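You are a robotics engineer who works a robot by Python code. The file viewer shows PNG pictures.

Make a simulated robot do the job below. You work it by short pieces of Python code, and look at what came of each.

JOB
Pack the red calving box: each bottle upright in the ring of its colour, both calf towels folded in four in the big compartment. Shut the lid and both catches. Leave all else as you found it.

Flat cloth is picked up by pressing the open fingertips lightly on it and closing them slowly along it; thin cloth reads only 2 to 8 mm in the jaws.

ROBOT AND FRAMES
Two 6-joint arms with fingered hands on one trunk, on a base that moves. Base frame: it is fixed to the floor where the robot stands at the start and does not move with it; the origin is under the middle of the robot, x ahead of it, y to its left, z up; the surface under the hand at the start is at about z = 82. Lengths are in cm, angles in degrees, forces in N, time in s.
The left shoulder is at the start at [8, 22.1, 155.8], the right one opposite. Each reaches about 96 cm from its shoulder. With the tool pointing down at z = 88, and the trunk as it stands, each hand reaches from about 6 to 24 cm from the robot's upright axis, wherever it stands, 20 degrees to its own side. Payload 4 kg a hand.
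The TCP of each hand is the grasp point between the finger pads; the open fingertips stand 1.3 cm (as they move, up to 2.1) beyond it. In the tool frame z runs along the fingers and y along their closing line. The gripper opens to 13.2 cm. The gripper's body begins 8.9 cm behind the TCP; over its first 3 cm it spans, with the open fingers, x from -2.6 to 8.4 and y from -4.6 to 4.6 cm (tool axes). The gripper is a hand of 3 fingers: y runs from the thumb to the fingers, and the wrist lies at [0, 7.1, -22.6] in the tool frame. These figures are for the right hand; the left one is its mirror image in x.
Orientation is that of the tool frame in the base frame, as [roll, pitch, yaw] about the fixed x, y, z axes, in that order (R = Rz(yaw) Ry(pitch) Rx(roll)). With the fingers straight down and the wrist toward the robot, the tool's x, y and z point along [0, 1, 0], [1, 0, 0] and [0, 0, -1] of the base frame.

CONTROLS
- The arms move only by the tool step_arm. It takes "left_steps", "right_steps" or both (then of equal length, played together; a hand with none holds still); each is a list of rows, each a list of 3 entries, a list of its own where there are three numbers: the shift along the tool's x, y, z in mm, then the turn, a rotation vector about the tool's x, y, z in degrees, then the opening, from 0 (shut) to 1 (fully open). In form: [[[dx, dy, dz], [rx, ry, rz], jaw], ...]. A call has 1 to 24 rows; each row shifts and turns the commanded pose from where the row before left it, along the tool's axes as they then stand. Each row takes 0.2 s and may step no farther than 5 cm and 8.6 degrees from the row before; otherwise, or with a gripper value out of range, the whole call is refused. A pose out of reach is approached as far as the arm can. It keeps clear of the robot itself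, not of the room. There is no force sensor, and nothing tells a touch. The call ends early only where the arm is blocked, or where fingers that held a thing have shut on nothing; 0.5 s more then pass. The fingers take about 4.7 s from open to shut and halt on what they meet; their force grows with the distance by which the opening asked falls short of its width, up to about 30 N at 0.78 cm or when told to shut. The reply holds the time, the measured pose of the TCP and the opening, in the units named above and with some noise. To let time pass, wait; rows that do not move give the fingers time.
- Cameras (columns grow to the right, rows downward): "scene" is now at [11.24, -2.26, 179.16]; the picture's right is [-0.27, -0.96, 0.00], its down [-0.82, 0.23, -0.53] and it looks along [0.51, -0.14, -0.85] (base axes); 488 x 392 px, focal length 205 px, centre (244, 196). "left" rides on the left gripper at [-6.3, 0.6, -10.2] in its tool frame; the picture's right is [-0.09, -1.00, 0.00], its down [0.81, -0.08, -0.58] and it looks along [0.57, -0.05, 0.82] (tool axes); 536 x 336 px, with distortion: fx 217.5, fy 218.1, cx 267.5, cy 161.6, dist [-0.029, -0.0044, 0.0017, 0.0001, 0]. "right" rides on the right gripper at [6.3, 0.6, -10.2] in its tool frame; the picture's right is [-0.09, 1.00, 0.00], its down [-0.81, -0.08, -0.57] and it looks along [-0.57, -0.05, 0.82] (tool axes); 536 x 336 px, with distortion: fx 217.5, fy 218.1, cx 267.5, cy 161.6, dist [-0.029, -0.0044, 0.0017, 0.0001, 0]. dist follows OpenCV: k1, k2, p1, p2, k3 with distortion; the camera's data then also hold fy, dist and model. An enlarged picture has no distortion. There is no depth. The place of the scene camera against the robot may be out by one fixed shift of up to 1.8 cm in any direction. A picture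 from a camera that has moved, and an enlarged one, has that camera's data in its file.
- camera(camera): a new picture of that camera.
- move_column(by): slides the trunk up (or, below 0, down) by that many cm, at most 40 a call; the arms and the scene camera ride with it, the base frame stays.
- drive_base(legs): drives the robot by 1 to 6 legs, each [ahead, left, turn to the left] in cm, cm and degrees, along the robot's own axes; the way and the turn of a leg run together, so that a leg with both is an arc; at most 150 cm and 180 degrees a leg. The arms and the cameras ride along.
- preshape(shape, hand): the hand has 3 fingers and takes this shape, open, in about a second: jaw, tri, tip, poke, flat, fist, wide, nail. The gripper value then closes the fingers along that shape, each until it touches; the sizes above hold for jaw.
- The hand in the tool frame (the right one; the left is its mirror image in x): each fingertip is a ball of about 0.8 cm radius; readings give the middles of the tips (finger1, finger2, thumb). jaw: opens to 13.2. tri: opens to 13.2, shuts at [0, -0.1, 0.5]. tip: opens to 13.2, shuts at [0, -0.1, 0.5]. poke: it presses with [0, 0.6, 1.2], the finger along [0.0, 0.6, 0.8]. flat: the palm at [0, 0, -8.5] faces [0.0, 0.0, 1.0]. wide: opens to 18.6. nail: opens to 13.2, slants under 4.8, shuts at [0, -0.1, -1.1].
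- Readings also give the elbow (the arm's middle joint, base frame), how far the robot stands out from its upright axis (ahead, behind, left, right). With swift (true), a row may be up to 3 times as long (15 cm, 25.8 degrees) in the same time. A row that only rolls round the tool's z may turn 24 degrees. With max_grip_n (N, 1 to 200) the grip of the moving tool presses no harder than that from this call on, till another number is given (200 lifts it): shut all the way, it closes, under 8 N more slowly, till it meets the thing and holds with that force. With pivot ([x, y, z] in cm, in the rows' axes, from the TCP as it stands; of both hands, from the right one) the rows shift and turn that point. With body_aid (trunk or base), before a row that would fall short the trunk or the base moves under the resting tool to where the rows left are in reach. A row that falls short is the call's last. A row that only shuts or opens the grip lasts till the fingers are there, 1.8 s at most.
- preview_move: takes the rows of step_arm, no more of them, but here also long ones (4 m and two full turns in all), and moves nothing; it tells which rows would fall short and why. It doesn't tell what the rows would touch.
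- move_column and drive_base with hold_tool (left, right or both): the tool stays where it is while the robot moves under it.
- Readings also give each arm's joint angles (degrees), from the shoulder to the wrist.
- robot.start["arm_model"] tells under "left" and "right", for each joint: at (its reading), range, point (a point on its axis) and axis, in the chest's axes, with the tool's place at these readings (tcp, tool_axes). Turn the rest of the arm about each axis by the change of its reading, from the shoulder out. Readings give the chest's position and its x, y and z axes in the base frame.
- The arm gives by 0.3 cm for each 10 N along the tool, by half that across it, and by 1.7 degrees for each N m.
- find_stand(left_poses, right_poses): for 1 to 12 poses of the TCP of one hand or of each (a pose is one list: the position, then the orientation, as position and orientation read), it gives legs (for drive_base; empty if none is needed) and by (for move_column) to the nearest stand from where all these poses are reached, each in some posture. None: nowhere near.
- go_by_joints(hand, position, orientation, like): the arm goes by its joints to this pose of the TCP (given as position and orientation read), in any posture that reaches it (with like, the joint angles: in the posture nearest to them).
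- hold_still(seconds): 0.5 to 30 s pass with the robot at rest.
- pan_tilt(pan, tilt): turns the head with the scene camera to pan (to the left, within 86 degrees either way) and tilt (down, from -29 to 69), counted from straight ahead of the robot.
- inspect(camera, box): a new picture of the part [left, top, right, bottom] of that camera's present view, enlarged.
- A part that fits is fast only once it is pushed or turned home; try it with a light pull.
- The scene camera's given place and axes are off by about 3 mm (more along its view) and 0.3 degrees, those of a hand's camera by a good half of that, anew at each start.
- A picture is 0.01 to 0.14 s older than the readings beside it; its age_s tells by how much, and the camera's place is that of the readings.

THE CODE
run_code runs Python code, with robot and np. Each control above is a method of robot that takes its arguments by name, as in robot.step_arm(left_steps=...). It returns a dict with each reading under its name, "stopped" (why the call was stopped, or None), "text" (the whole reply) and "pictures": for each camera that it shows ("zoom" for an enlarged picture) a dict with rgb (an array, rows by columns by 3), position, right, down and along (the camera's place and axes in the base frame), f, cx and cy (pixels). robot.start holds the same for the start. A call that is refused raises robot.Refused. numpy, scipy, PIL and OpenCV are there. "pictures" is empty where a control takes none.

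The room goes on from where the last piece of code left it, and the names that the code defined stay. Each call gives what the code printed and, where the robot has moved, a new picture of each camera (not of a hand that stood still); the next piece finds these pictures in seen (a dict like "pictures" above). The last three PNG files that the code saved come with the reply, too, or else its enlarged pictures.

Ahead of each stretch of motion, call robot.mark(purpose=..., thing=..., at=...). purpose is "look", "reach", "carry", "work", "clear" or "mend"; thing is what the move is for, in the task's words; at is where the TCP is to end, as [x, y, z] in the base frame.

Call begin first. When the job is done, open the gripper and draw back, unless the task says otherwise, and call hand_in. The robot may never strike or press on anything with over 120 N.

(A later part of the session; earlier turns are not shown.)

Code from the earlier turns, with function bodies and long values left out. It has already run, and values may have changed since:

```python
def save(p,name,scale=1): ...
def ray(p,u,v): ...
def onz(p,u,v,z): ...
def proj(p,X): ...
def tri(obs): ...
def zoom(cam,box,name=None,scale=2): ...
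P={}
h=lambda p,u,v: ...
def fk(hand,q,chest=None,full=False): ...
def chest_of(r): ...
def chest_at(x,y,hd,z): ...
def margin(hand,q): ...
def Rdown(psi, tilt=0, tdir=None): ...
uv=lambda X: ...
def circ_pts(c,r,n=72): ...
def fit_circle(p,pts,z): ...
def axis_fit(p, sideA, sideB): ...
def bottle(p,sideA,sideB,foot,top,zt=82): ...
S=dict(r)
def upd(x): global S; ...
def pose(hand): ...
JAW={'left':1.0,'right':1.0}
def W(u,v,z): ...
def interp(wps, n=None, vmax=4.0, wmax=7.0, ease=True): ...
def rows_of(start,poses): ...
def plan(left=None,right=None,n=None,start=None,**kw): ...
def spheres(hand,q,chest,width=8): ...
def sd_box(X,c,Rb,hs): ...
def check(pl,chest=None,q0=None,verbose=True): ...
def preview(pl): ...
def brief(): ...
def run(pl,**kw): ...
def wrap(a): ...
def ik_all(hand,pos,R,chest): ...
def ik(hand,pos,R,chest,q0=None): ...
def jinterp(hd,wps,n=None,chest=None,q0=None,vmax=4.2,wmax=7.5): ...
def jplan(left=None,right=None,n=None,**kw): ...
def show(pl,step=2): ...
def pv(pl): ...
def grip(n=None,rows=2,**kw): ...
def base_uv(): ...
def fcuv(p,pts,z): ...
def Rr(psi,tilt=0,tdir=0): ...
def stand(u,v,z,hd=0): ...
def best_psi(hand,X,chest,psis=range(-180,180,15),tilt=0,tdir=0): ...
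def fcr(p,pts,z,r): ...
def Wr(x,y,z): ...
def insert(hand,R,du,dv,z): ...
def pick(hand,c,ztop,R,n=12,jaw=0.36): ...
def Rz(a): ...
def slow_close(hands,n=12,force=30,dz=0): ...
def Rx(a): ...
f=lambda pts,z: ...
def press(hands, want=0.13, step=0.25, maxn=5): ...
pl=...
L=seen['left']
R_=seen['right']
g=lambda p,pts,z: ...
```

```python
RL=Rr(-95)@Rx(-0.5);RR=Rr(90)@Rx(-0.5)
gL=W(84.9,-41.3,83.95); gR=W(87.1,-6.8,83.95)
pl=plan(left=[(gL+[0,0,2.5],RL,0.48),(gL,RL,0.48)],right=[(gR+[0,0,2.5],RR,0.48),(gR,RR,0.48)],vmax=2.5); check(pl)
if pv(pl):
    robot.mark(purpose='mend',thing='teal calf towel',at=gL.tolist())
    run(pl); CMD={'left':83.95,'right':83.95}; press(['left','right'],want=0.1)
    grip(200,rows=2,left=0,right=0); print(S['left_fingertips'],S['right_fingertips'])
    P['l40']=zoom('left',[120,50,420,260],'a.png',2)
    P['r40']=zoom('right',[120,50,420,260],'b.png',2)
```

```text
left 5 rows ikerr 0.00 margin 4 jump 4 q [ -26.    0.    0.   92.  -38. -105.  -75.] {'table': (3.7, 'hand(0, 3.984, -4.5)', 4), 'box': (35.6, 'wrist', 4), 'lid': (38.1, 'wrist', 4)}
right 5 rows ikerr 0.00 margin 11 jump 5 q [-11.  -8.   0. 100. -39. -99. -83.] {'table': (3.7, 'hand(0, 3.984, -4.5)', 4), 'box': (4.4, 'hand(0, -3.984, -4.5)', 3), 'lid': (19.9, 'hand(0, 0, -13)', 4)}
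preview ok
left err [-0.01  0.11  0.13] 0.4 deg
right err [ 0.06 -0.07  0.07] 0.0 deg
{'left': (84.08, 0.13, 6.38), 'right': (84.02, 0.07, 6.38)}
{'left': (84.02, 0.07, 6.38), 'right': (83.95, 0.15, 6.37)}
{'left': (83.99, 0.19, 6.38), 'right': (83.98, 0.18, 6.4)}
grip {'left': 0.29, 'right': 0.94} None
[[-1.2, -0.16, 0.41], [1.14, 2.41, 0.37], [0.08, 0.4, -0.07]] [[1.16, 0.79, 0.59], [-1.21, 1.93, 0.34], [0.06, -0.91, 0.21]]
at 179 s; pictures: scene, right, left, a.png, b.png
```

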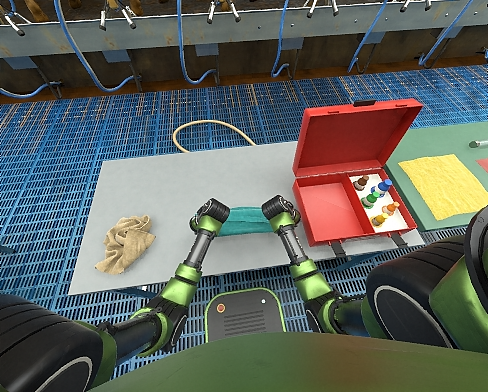

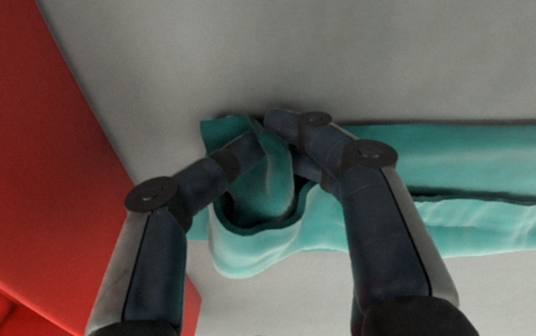

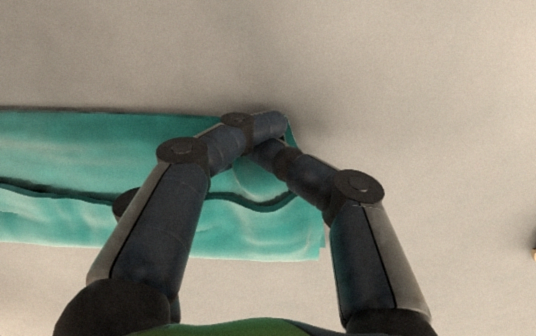

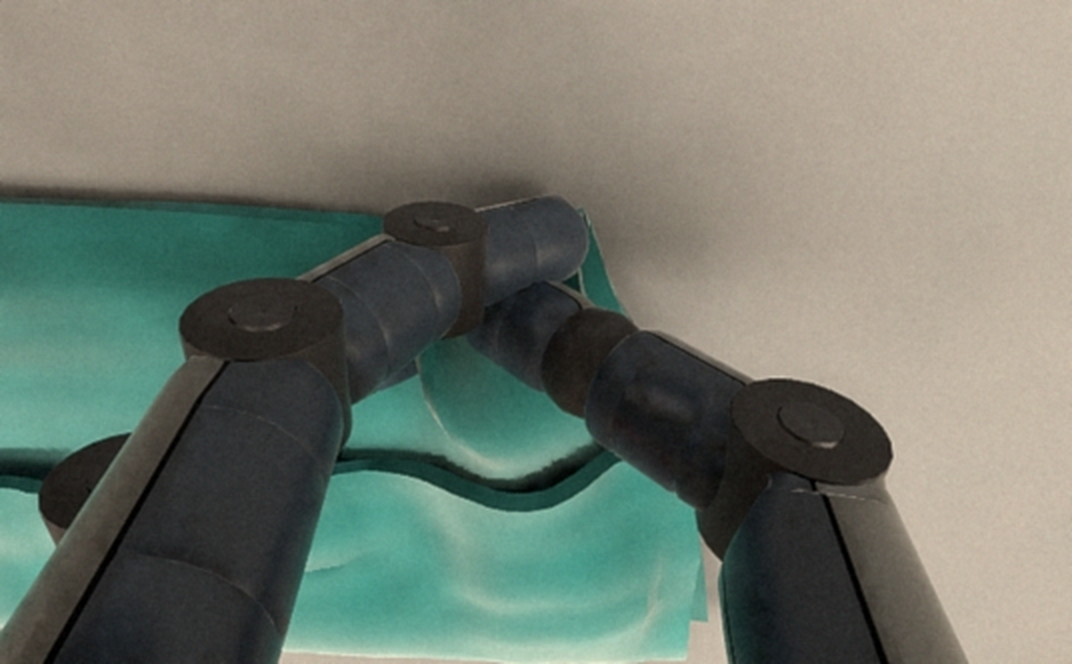

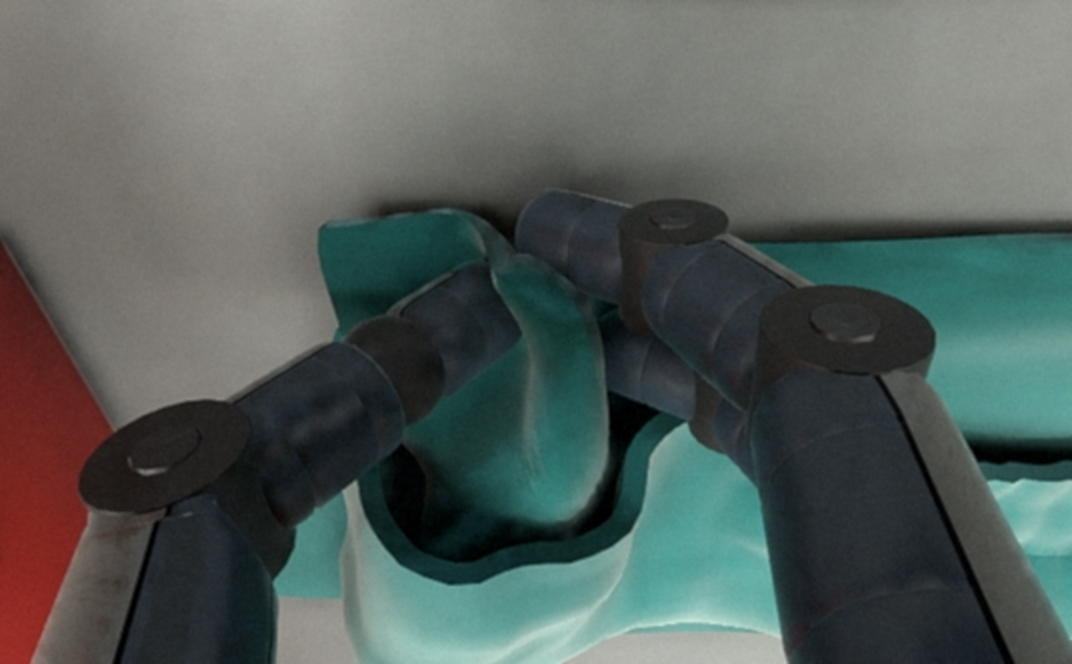

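```python
pL,RL0=pose('left');pR,RR0=pose('right')
pl=plan(left=[(W(83,-42.5,89),Rr(-104),0),(W(76,-46.5,98),Rr(-115),0),(W(74,-47.5,106),Rr(-118),0)],right=[(W(85,-7.8,89),Rr(100),0),(W(77,-11.5,98),Rr(113),0),(W(74.5,-12.5,106),Rr(118),0)],vmax=3); check(pl)
if pv(pl):
    run(pl); brief()
    P['s41']=zoom('scene',[160,150,320,270],'a.png',2)
```

```text
left 10 rows ikerr 0.00 margin 6 jump 8 q [ -14.   16.    0.  110.  -41. -109. -124.] {'table': (5.2, 'hand(0, 2.4, -4.5)', 0), 'box': (36.4, 'wrist', 0), 'lid': (38.3, 'wrist', 0)}
right 10 rows ikerr 0.00 margin 5 jump 6 q [ -15.   15.    0.  111.  -42. -110. -123.] {'table': (5.3, 'hand(0, 2.4, -4.5)', 0), 'box': (6.2, 'hand(0, -3, -9)', 0), 'lid': (14.6, 'hand(0, -3, -9)', 8)}
preview ok
left err [-0.08 -0.01 -0.22] 0.5 deg
right err [-0.09 -0.12 -0.25] 0.5 deg
t 182.0 stopped None base [130.15, -14.08, -173.2] chest z 146.37
  left uvz [ 73.92 -47.51 105.78] ori [179.6, 0.2, 158.6] w 0.11 q [ -14.   15.    0.  111.  -41. -109. -125.]
  right uvz [ 74.41 -12.62 105.75] ori [179.7, -0.2, 34.3] w 0.83 q [ -16.   15.    0.  112.  -42. -111. -123.]
at 182 s; pictures: scene, right, left, a.png
```

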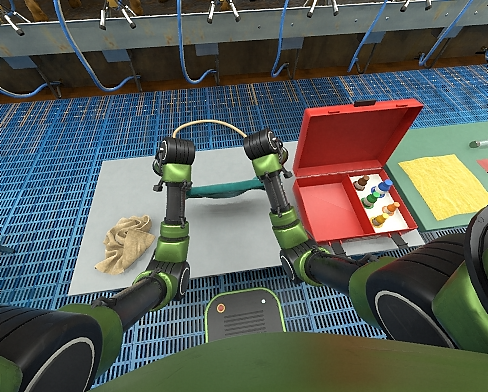

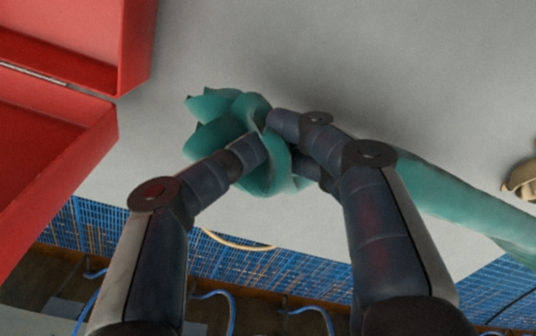

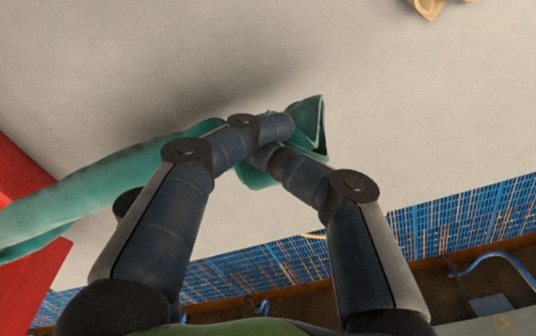

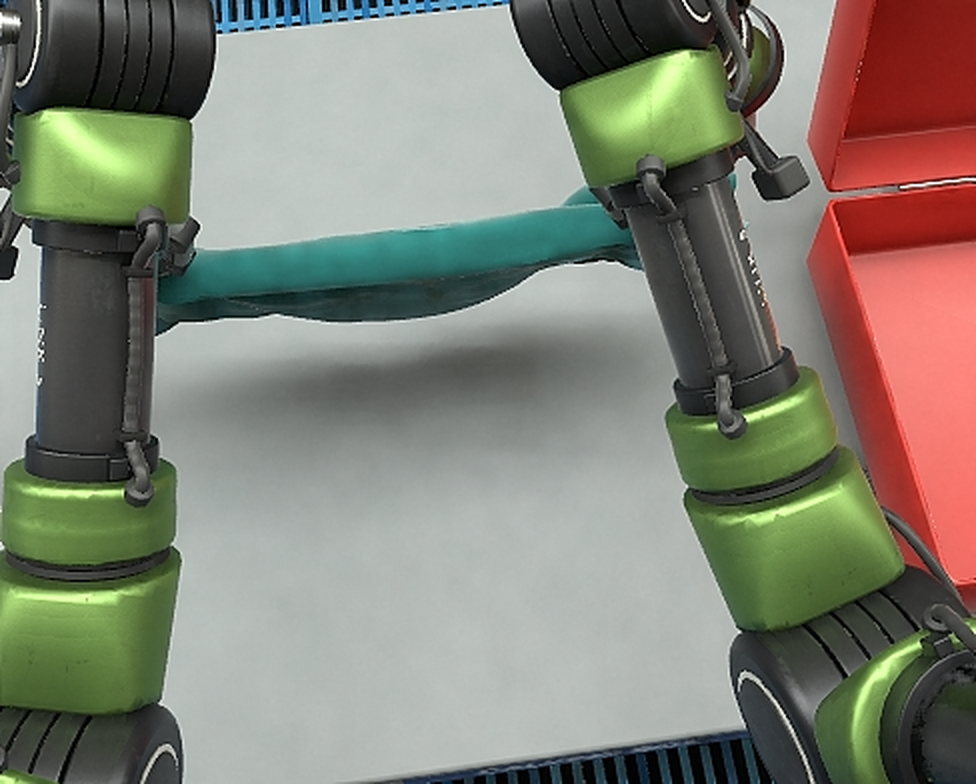

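```python
zoom('right',[160,60,340,210],'a.png',2); zoom('left',[0,100,200,280],'b.png',2); zoom('left',[200,70,360,200],'c.png',2)
a=P['s41']; print([uv(onz(*h(a,380,320),z)) for z in (84,88,92,96)], uv(onz(*h(a,380,385),82.2)))
```

```text
[array([ 67.56, -31.97,  84.  ]), array([ 69.85, -31.79,  88.  ]), array([ 72.14, -31.62,  92.  ]), array([ 74.43, -31.45,  96.  ])] [ 72.32 -32.54  82.2 ]
at 183 s; pictures: a.png, b.png, c.png
```

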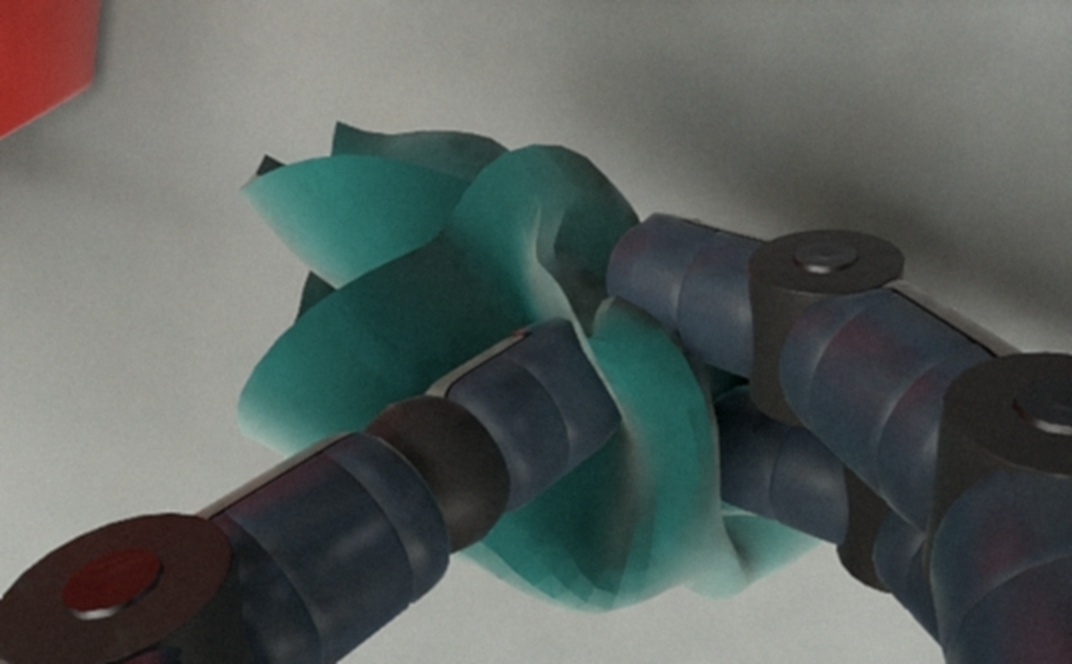

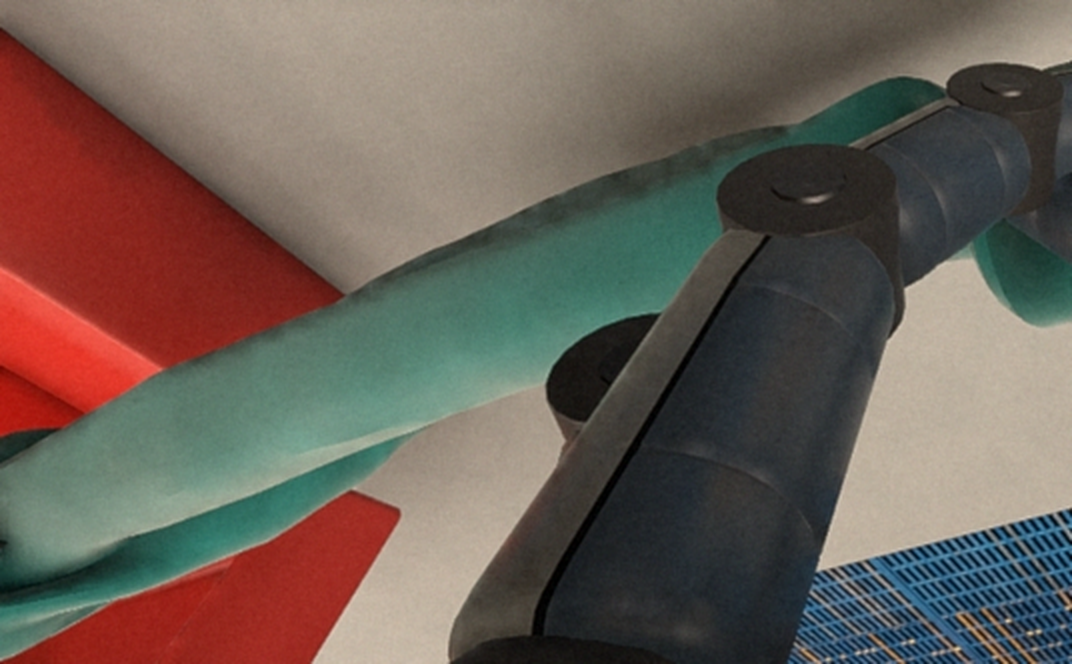

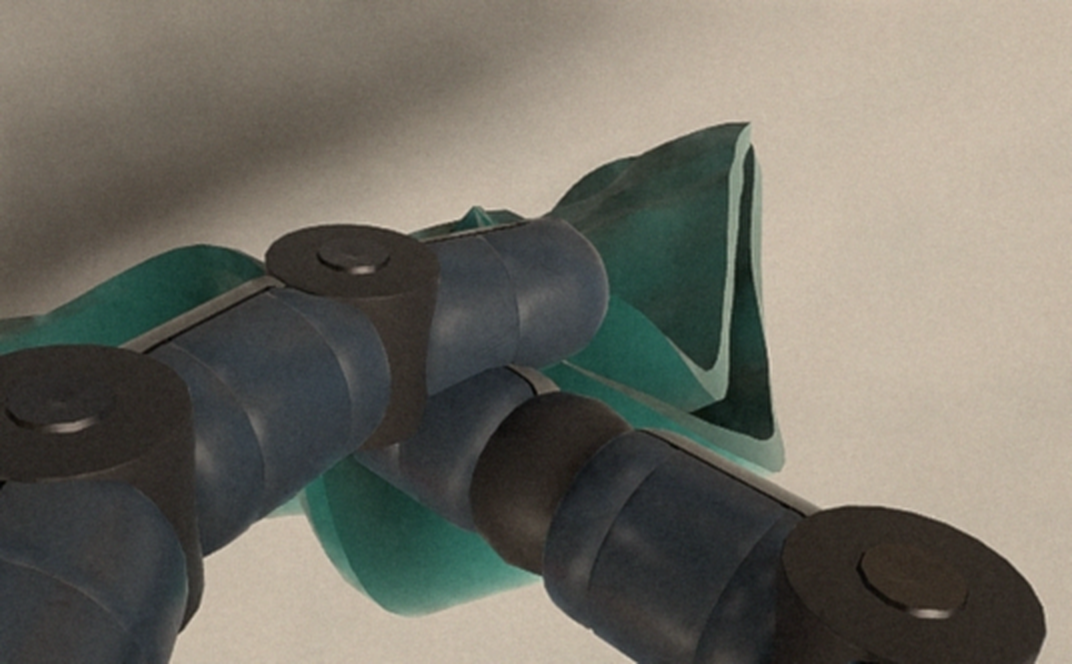

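```python
pl=plan(left=[(W(76,-47.5,100),Rr(-118),0),(W(84,-47.5,91),Rr(-110),0),(W(93,-47.5,85.5),Rr(-103),0)],right=[(W(76.5,-12.3,100),Rr(118),0),(W(84.5,-12.3,91),Rr(110),0),(W(93.5,-12.3,85.5),Rr(105),0)],vmax=3); check(pl)
if pv(pl):
    run(pl); brief()
    P['s42']=zoom('scene',[160,180,320,290],'a.png',2)
```

```text
left 11 rows ikerr 0.00 margin 8 jump 5 q [ -24.  -17.    0.  111.  -40. -100.  -85.] {'table': (5.2, 'hand(0, 2.4, -4.5)', 10), 'box': (41.8, 'wrist', 10), 'lid': (42.4, 'wrist', 1)}
right 11 rows ikerr 0.00 margin 7 jump 4 q [ -26.  -17.    0.  111.  -40. -100.  -84.] {'table': (5.2, 'hand(0, 2.4, -4.5)', 10), 'box': (11.0, 'hand(0, -3, -9)', 10), 'lid': (14.7, 'hand(0, -3, -9)', 0)}
preview ok
left err [-0.07 -0.03  0.06] 0.2 deg
right err [-0.1   0.15  0.03] 0.6 deg
t 185.8 stopped None base [130.15, -14.08, -173.2] chest z 146.37
  left uvz [ 92.93 -47.53  85.56] ori [-179.9, -0.1, 173.8] w 0.06 q [ -24.  -17.    0.  111.  -40. -100.  -84.]
  right uvz [ 93.4  -12.15  85.53] ori [-180.0, 0.2, 22.3] w 0.83 q [ -26.  -18.    0.  112.  -40. -100.  -84.]
at 186 s; pictures: scene, right, left, a.png
```

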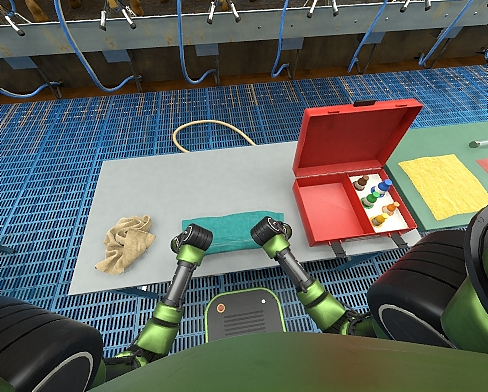

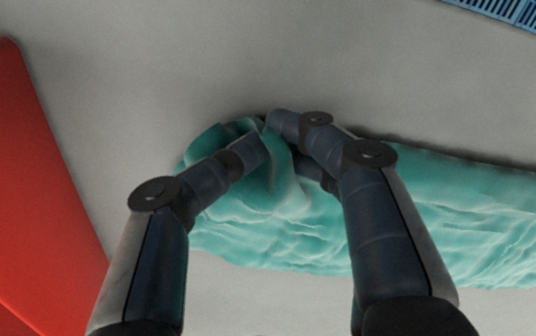

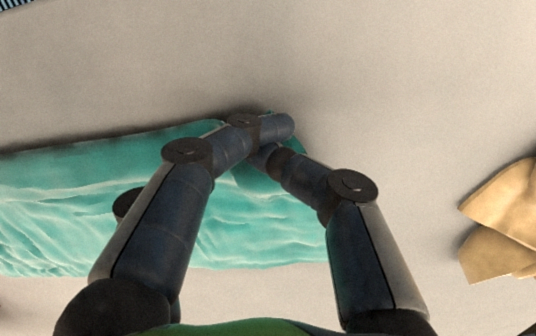

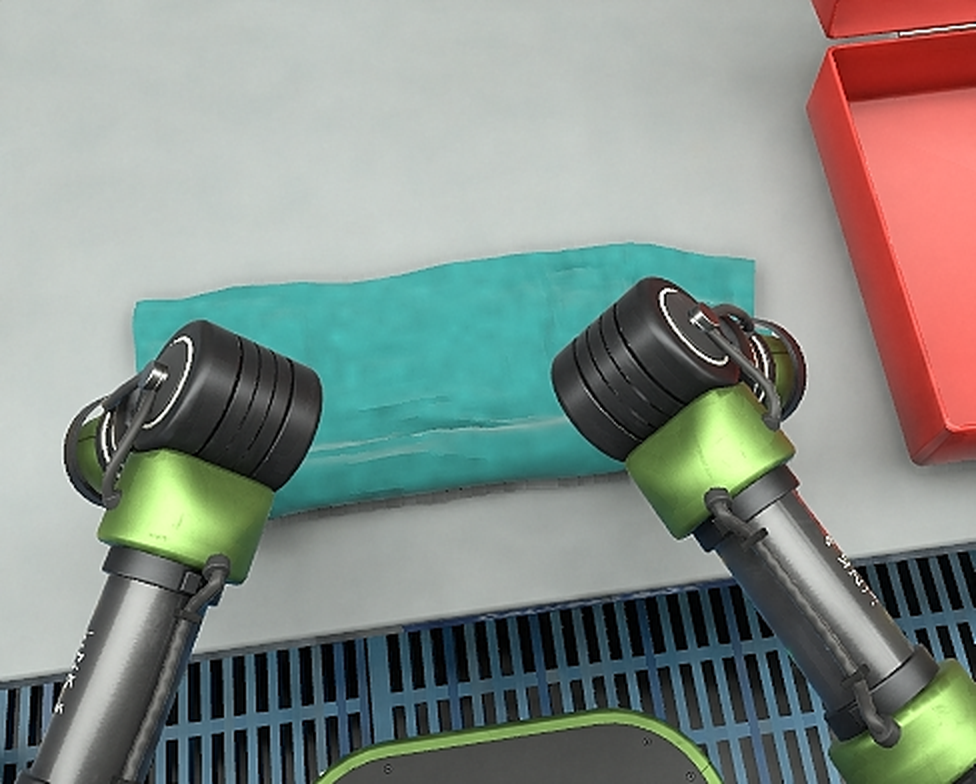

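```python
pL,RL0=pose('left');pR,RR0=pose('right')
RL=Rr(-100);RR=Rr(100)
run(plan(left=[(W(93.3,-47.6,84.3),RL,0)],right=[(W(93.8,-12.0,84.3),RR,0)],n=2))
grip(rows=2,left=0.42,right=0.42)
pl=plan(left=[(W(92,-48,89),Rr(-104),0.45),(W(80,-51,95),Rr(-108),0.48)],right=[(W(92.5,-11.5,89),Rr(104),0.45),(W(81,-7,95),Rr(108),0.48)],vmax=3); check(pl)
if pv(pl):
    run(pl); brief()
    P['s43']=zoom('scene',[160,180,320,290],'a.png',2)
```

```text
left err [-0.05 -0.    0.12] 0.3 deg
right err [ 0.01 -0.03  0.08] 0.4 deg
grip {'left': 5.62, 'right': 4.08} None
left 8 rows ikerr 0.00 margin 11 jump 5 q [ -11.    2.    0.  109.  -41. -101. -109.] {'table': (5.8, 'hand(0, 3.818437082657968, -4.5)', 0), 'box': (42.3, 'wrist', 0), 'lid': (46.1, 'wrist', 7)}
right 8 rows ikerr 0.00 margin 10 jump 5 q [ -10.   -0.    0.  111.  -40. -101. -110.] {'table': (5.7, 'hand(0, 3.8181962841202965, -4.5)', 0), 'box': (9.6, 'hand(0, -3.8181962841202965, -4.5)', 0), 'lid': (14.9, 'hand(0, -3.984, -4.5)', 7)}
preview ok
left err [-0.01  0.06 -0.04] 0.3 deg
right err [ 0.04  0.09 -0.04] 0.3 deg
t 190.8 stopped None base [130.15, -14.08, -173.2] chest z 146.37
  left uvz [ 79.99 -50.94  94.96] ori [179.9, 0.2, 168.5] w 6.21 q [ -11.    1.    0.  110.  -41. -102. -109.]
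  right uvz [81.04 -6.91 94.96] ori [179.9, 0.0, 24.4] w 6.26 q [ -10.   -1.    0.  112.  -40. -101. -109.]
at 191 s; pictures: scene, right, left, a.png
```

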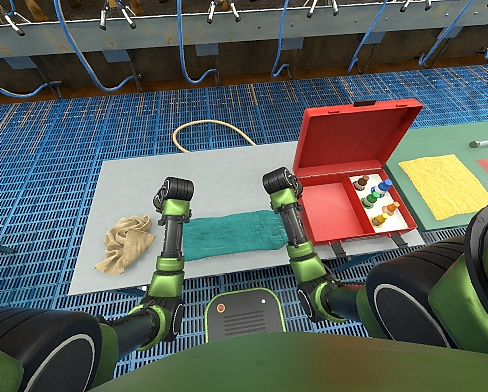

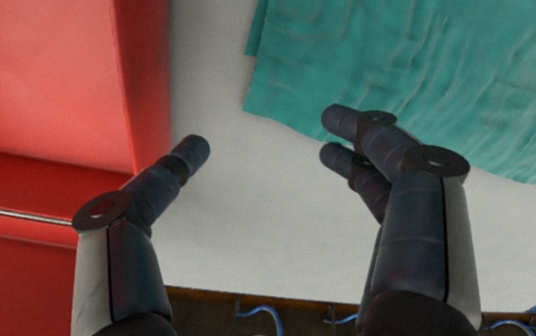

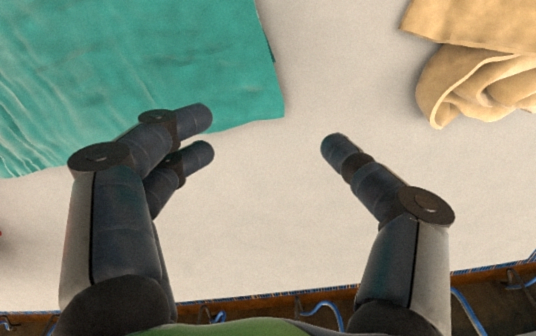

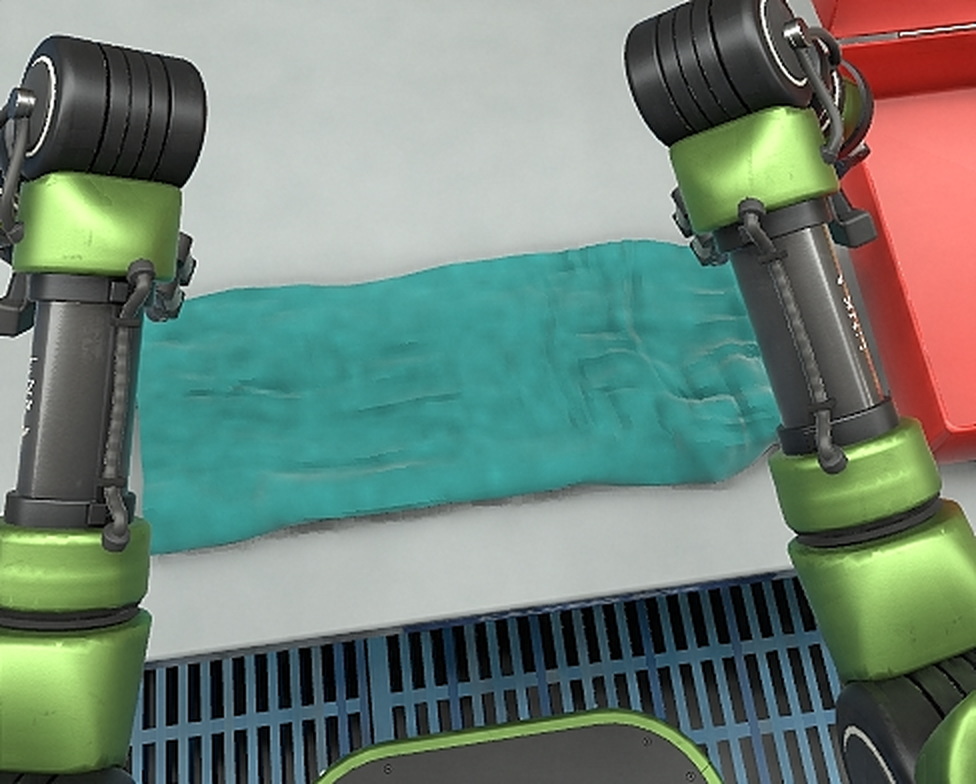

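```python
L=seen['left'];R_=seen['right'];a=P['s43']
print('L top corner',g(L,[(284,116),(250,123),(215,132)],82.55),'bottom corner',g(L,[(275,61)],82.55))
print('R top corner',g(R_,[(242,110),(280,122),(320,140)],82.55),'bottom corner',g(R_,[(244,53)],82.55))
print('crease',f([(150,553),(250,541),(310,521),(450,502),(600,484),(715,483),(775,440)],83))
print('far',f([(190,299),(270,286),(350,284),(450,265),(550,253),(630,240),(690,246)],82.55))
```

```text
L top corner [[76.3, -52.0], [76.3, -48.0], [76.2, -43.8]] bottom corner [[82.1, -52.1]]
R top corner [[77.8, -4.8], [77.3, -9.2], [76.0, -14.4]] bottom corner [[83.4, -4.1]]
crease [[95.0, -50.6], [95.1, -43.9], [94.4, -39.8], [94.4, -30.2], [94.6, -19.7], [95.6, -11.8], [93.2, -6.9]]
far [[76.5, -47.9], [76.2, -41.9], [76.9, -35.8], [76.3, -28.2], [76.4, -20.4], [76.1, -14.1], [77.3, -9.6]]
at 191 s; pictures: none, as the robot has not moved
```

```python
def pinch(hands,shift,n=11,force=200):
    # close while the tool moves along its y by shift (cm; + keeps the two fingers in place, - the thumb)
    st={}
    for hd in hands:
        s=shift[hd] if isinstance(shift,dict) else shift
        y=pose(hd)[1][:,1].copy(); y[2]=0; d=pose(hd)[1].T@(y/np.linalg.norm(y))*s*10/(n-1)
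        st[hd+'_steps']=[[d.round(3).tolist(),[0,0,0],0]]*(n-1)+[[[0,0,0],[0,0,0],0]]*2; JAW[hd]=0
    x=upd(robot.step_arm(max_grip_n=force,**st)); print('pinch',x['stopped'])
    for hd in hands: print('  ',hd,S[hd+'_width'],S[hd+'_fingertips'],uv(pose(hd)[0]))
RL=Rr(-90)@Rx(-0.5);RR=Rr(83)@Rx(-0.5)
gL=W(77.6,-47.4,83.55); gR=W(78.4,-9.4,83.55)
pl=plan(left=[(gL+[0,0,2.5],RL,0.48),(gL,RL,0.48)],right=[(gR+[0,0,2.5],RR,0.48),(gR,RR,0.48)],vmax=2.5); check(pl)
if pv(pl):
    robot.mark(purpose='mend',thing='teal calf towel',at=gL.tolist())
    run(pl); CMD={'left':83.55,'right':83.55}; print(S['left_position'][2],S['right_position'][2])
    P['l44']=zoom('left',[120,50,420,260],'a.png',2)
    P['r44']=zoom('right',[120,50,420,260],'b.png',2)
```

```text
left 6 rows ikerr 0.00 margin 12 jump 7 q [-15.   9.   0.  81. -39. -99. -79.] {'table': (3.3, 'hand(0, 3.984, -4.5)', 5), 'box': (41.1, 'wrist', 5), 'lid': (40.5, 'wrist', 5)}
right 6 rows ikerr 0.00 margin 10 jump 8 q [ -12.    8.    0.   83.  -38. -102.  -75.] {'table': (3.3, 'hand(0, 3.984, -4.5)', 5), 'box': (7.0, 'hand(0, -3.984, -4.5)', 4), 'lid': (14.0, 'hand(0, -3.984, -4.5)', 3)}
preview ok
left err [-0.06 -0.    0.13] 0.2 deg
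right err [-0.03 -0.06  0.17] 0.1 deg
83.68 83.72
at 193 s; pictures: scene, right, left, a.png, b.png
```

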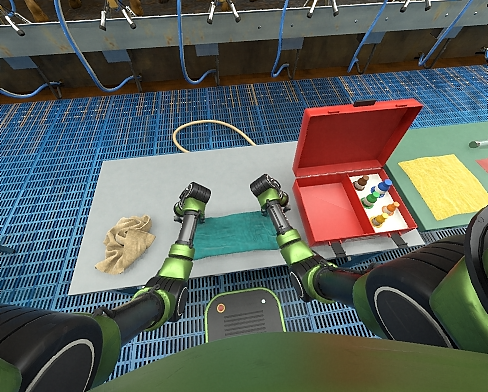

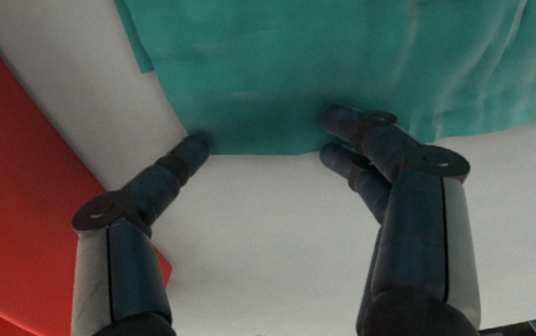

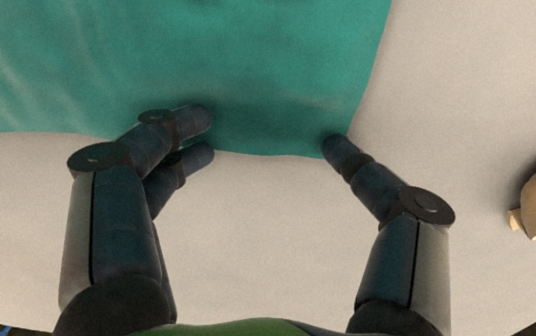

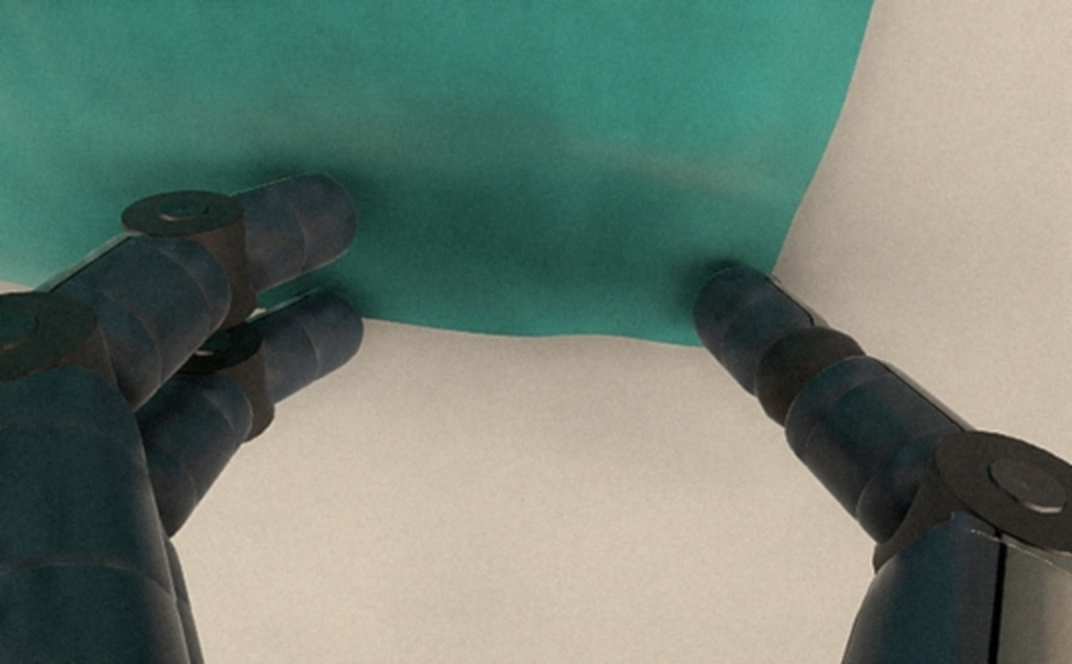

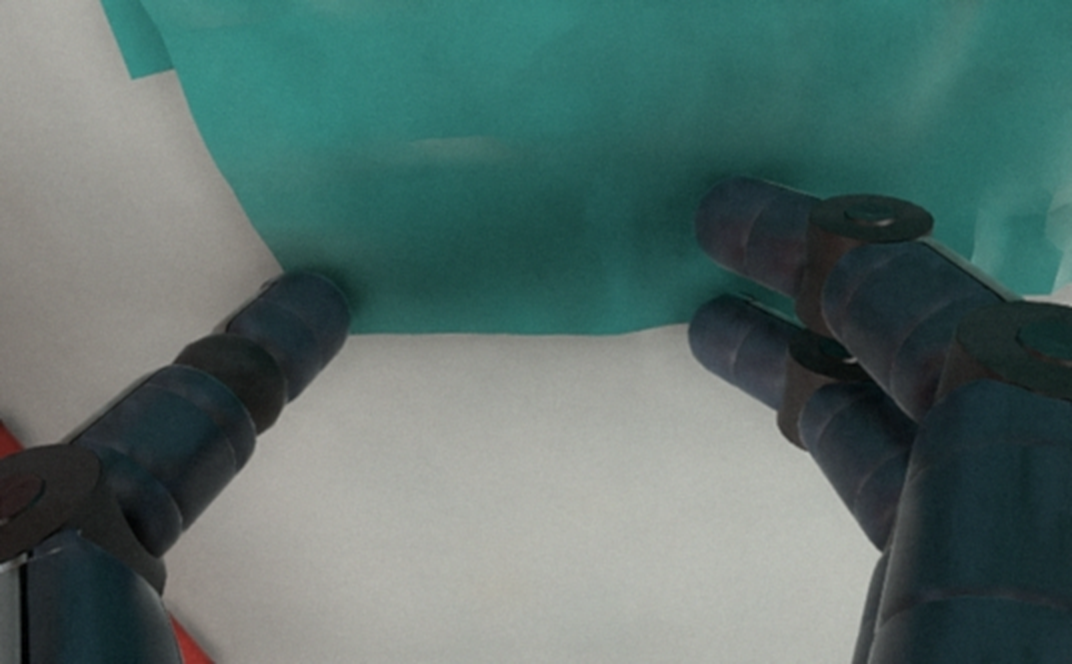

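```python
pinch(['left','right'],2.4)
P['l45']=zoom('left',[120,50,420,260],'a.png',2)
P['r45']=zoom('right',[120,50,420,260],'b.png',2)
```

```text
pinch None
   left 0.02 [[-1.18, 1.16, 0.61], [1.25, 0.76, 0.56], [0.03, -1.21, 0.55]] [ 77.5  -44.93  83.81]
   right 0.0 [[1.24, 1.0, 0.67], [-1.22, 0.91, 0.61], [0.02, -1.08, 0.5]] [ 77.99 -11.95  83.8 ]
at 196 s; pictures: scene, right, left, a.png, b.png
```

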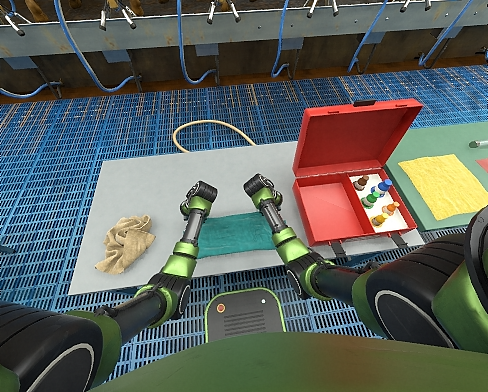

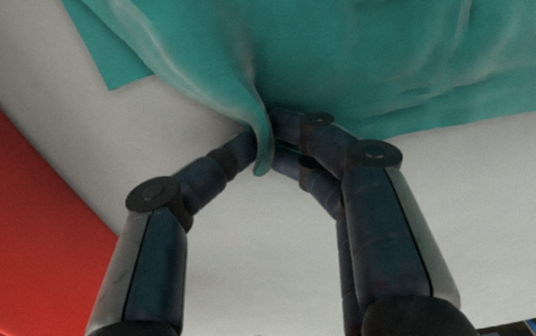

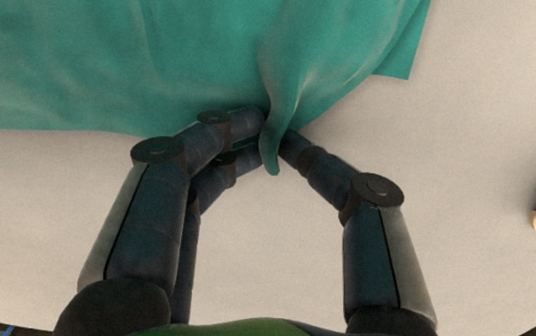

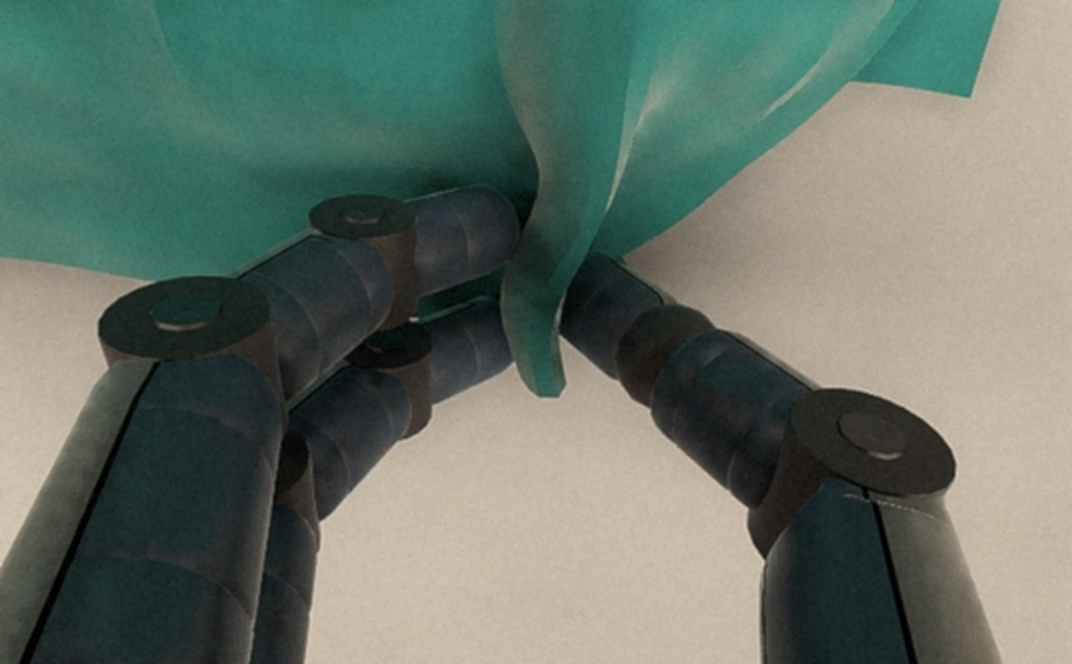

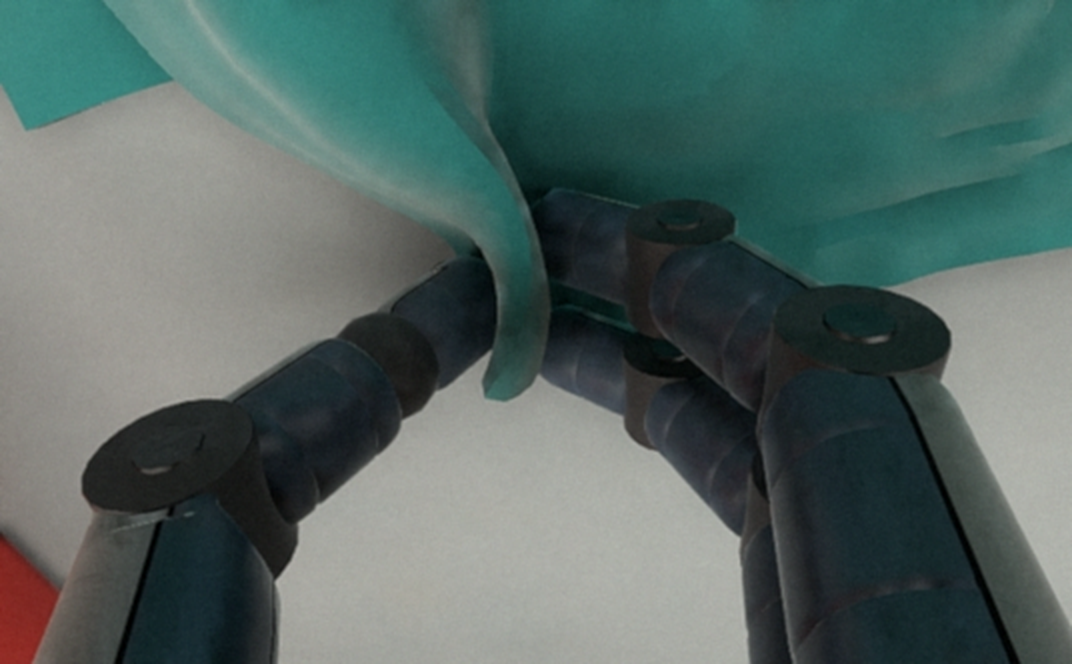

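```python
pL,RL0=pose('left');pR,RR0=pose('right')
def two(path,vL,vR,psiL,psiR,dR=0.3):
    # path: (u,z,extra yaw,tilt)
    return dict(left=[(W(u,vL,z),Rr(psiL-e,t,0),0) for u,z,e,t in path],right=[(W(u+dR,vR,z),Rr(psiR+e,t,0),0) for u,z,e,t in path])
pl=plan(**two([(81,90,8,8),(89,95.5,15,18),(99,96.8,20,25)],-45,-11.9,-90,86),vmax=3); check(pl)
if pv(pl):
    robot.mark(purpose='work',thing='teal calf towel',at=W(83.3,-45,84.4).tolist())
    run(pl)
    pl=plan(**two([(93,93,14,18),(86.5,87.3,6,7),(83.4,84.7,2,0)],-45,-11.9,-90,86),vmax=2.5); check(pl)
    run(pl); brief()
    P['s46']=zoom('scene',[160,190,320,300],'a.png',2)
```

```text
left 10 rows ikerr 0.00 margin 7 jump 10 q [ -55.  -35.    0.  136.  -54. -108.  -61.] {'table': (5.2, 'hand(0, 2.4, -4.5)', 0), 'box': (39.4, 'wrist', 0), 'lid': (38.7, 'wrist', 0)}
right 10 rows ikerr 0.00 margin 9 jump 10 q [ -51.  -38.    0.  137.  -53. -106.  -59.] {'table': (5.3, 'hand(0, 2.4, -4.5)', 0), 'box': (10.6, 'hand(0, -3, -9)', 0), 'lid': (16.2, 'hand(0, -3, -9)', 0)}
preview ok
left err [ 0.03 -0.04 -0.13] 0.4 deg
right err [0.03 0.06 0.01] 0.3 deg
left 9 rows ikerr 0.00 margin 10 jump 8 q [ -21.    1.    0.   93.  -39. -104.  -78.] {'table': (4.4, 'hand(0, 2.4, -4.5)', 8), 'box': (39.1, 'wrist', 8), 'lid': (40.3, 'wrist', 8)}
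right 9 rows ikerr 0.00 margin 10 jump 8 q [ -18.   -0.    0.   93.  -39. -105.  -77.] {'table': (4.4, 'hand(0, 2.4, -4.5)', 8), 'box': (10.3, 'hand(0, -3, -9)', 8), 'lid': (19.7, 'hand(0, -3, -9)', 8)}
left err [ 0.13 -0.03 -0.25] 0.4 deg
right err [ 0.03  0.09 -0.25] 0.3 deg
t 201.6 stopped None base [130.15, -14.08, -173.2] chest z 146.37
  left uvz [ 83.53 -45.03  84.45] ori [-179.9, 0.4, -175.3] w 0.13 q [ -21.   -0.    0.   93.  -39. -105.  -78.]
  right uvz [ 83.73 -11.81  84.45] ori [-179.7, -0.1, 4.8] w 0.1 q [ -18.   -1.    0.   94.  -39. -106.  -76.]
at 202 s; pictures: scene, right, left, a.png
```

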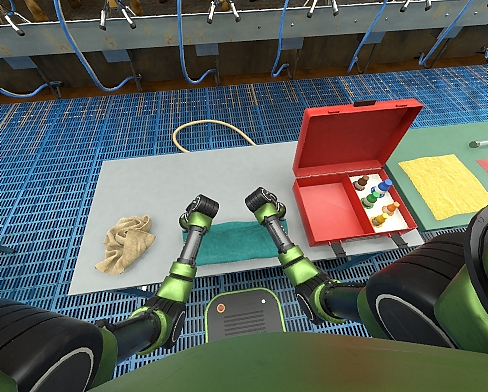

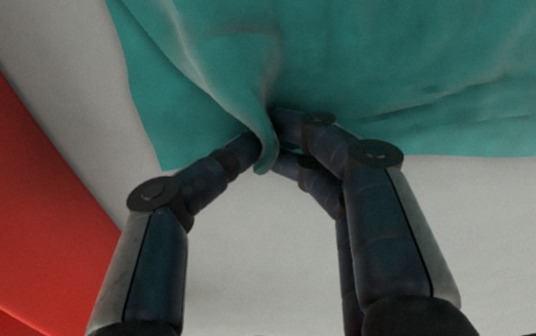

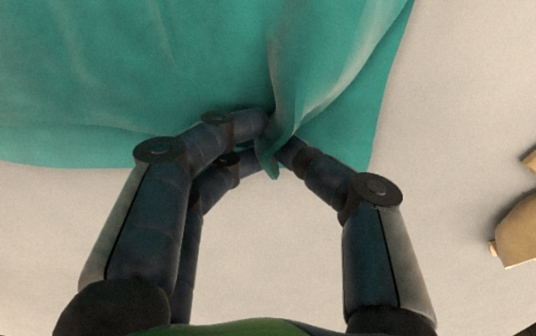

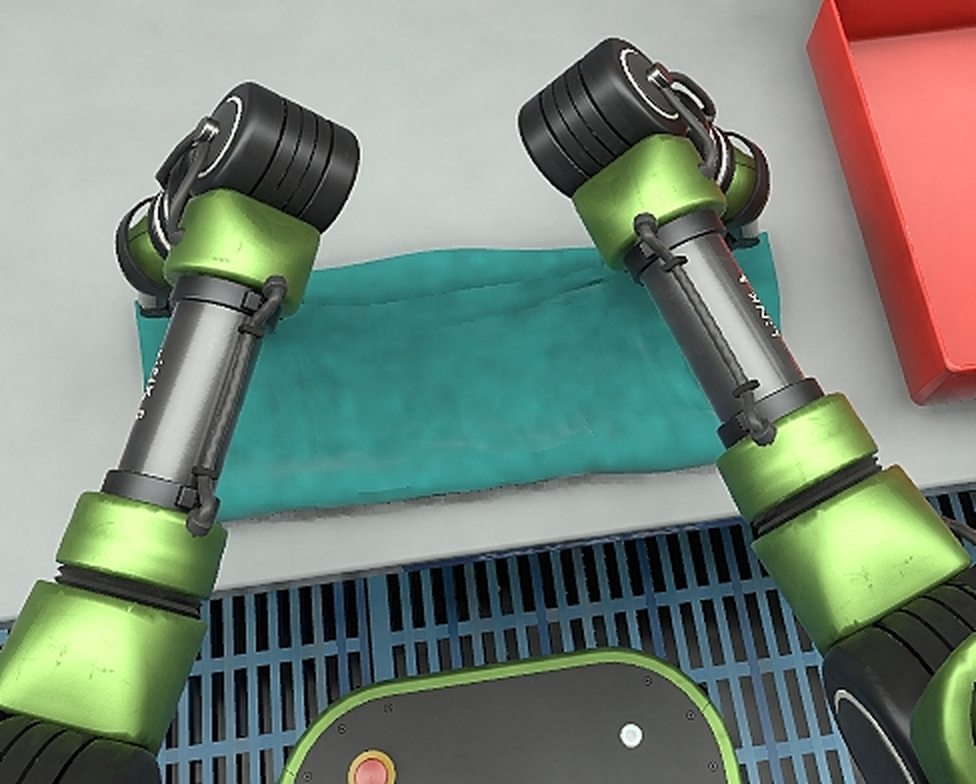

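```python
pL,RL0=pose('left');pR,RR0=pose('right')
robot.mark(purpose='clear',thing='teal calf towel',at=W(89,-53,94).tolist())
n=9
pl={'left':((pL,RL0,0),[(pL+W(0,-2.2,0)*(i+1)/n,RL0,0.42) for i in range(n)]),'right':((pR,RR0,0),[(pR+W(0,2.2,0)*(i+1)/n,RR0,0.42) for i in range(n)])}
run(pl)
pl=plan(left=[(W(84,-48.5,88.5),Rr(-96),0.5),(W(89,-53,94),Rr(-103),0.62)],right=[(W(84,-9,88.5),Rr(92),0.42),(W(90,-3,99),Rr(108),0.42)],vmax=3); check(pl)
if pv(pl):
    run(pl); brief()
    P['s47']=zoom('scene',[160,190,320,300],'a.png',2)
```

```text
left err [-0.02  0.01  0.03] 0.1 deg
right err [-0.07 -0.03 -0.04] 0.1 deg
left 7 rows ikerr 0.00 margin 10 jump 5 q [ -11.  -12.    0.  121.  -41. -103. -105.] {'table': (5.5, 'hand(0, 3.8657677124445495, -4.5)', 0), 'box': (41.8, 'wrist', 0), 'lid': (42.7, 'wrist', 0)}
right 7 rows ikerr 0.00 margin 9 jump 7 q [  -5.  -13.    0.  130.  -40. -103. -118.] {'table': (5.9, 'hand(0, 3.7859999999999996, -4.5)', 0), 'box': (7.3, 'hand(0, -3.7859999999999996, -4.5)', 0), 'lid': (18.5, 'hand(0, -3.7859999999999996, -4.5)', 0)}
preview ok
left err [-0.03  0.05 -0.07] 0.4 deg
right err [0.07 0.05 0.04] 0.2 deg
t 206.3 stopped None base [130.15, -14.08, -173.2] chest z 146.37
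  left uvz [ 88.97 -52.95  93.93] ori [179.7, 0.0, 173.9] w 8.11 q [ -10.  -12.    0.  122.  -41. -103. -104.]
  right uvz [90.07 -2.95 99.04] ori [179.8, -0.1, 24.6] w 5.63 q [  -5.  -13.    0.  131.  -40. -104. -118.]
at 206 s; pictures: scene, right, left, a.png
```

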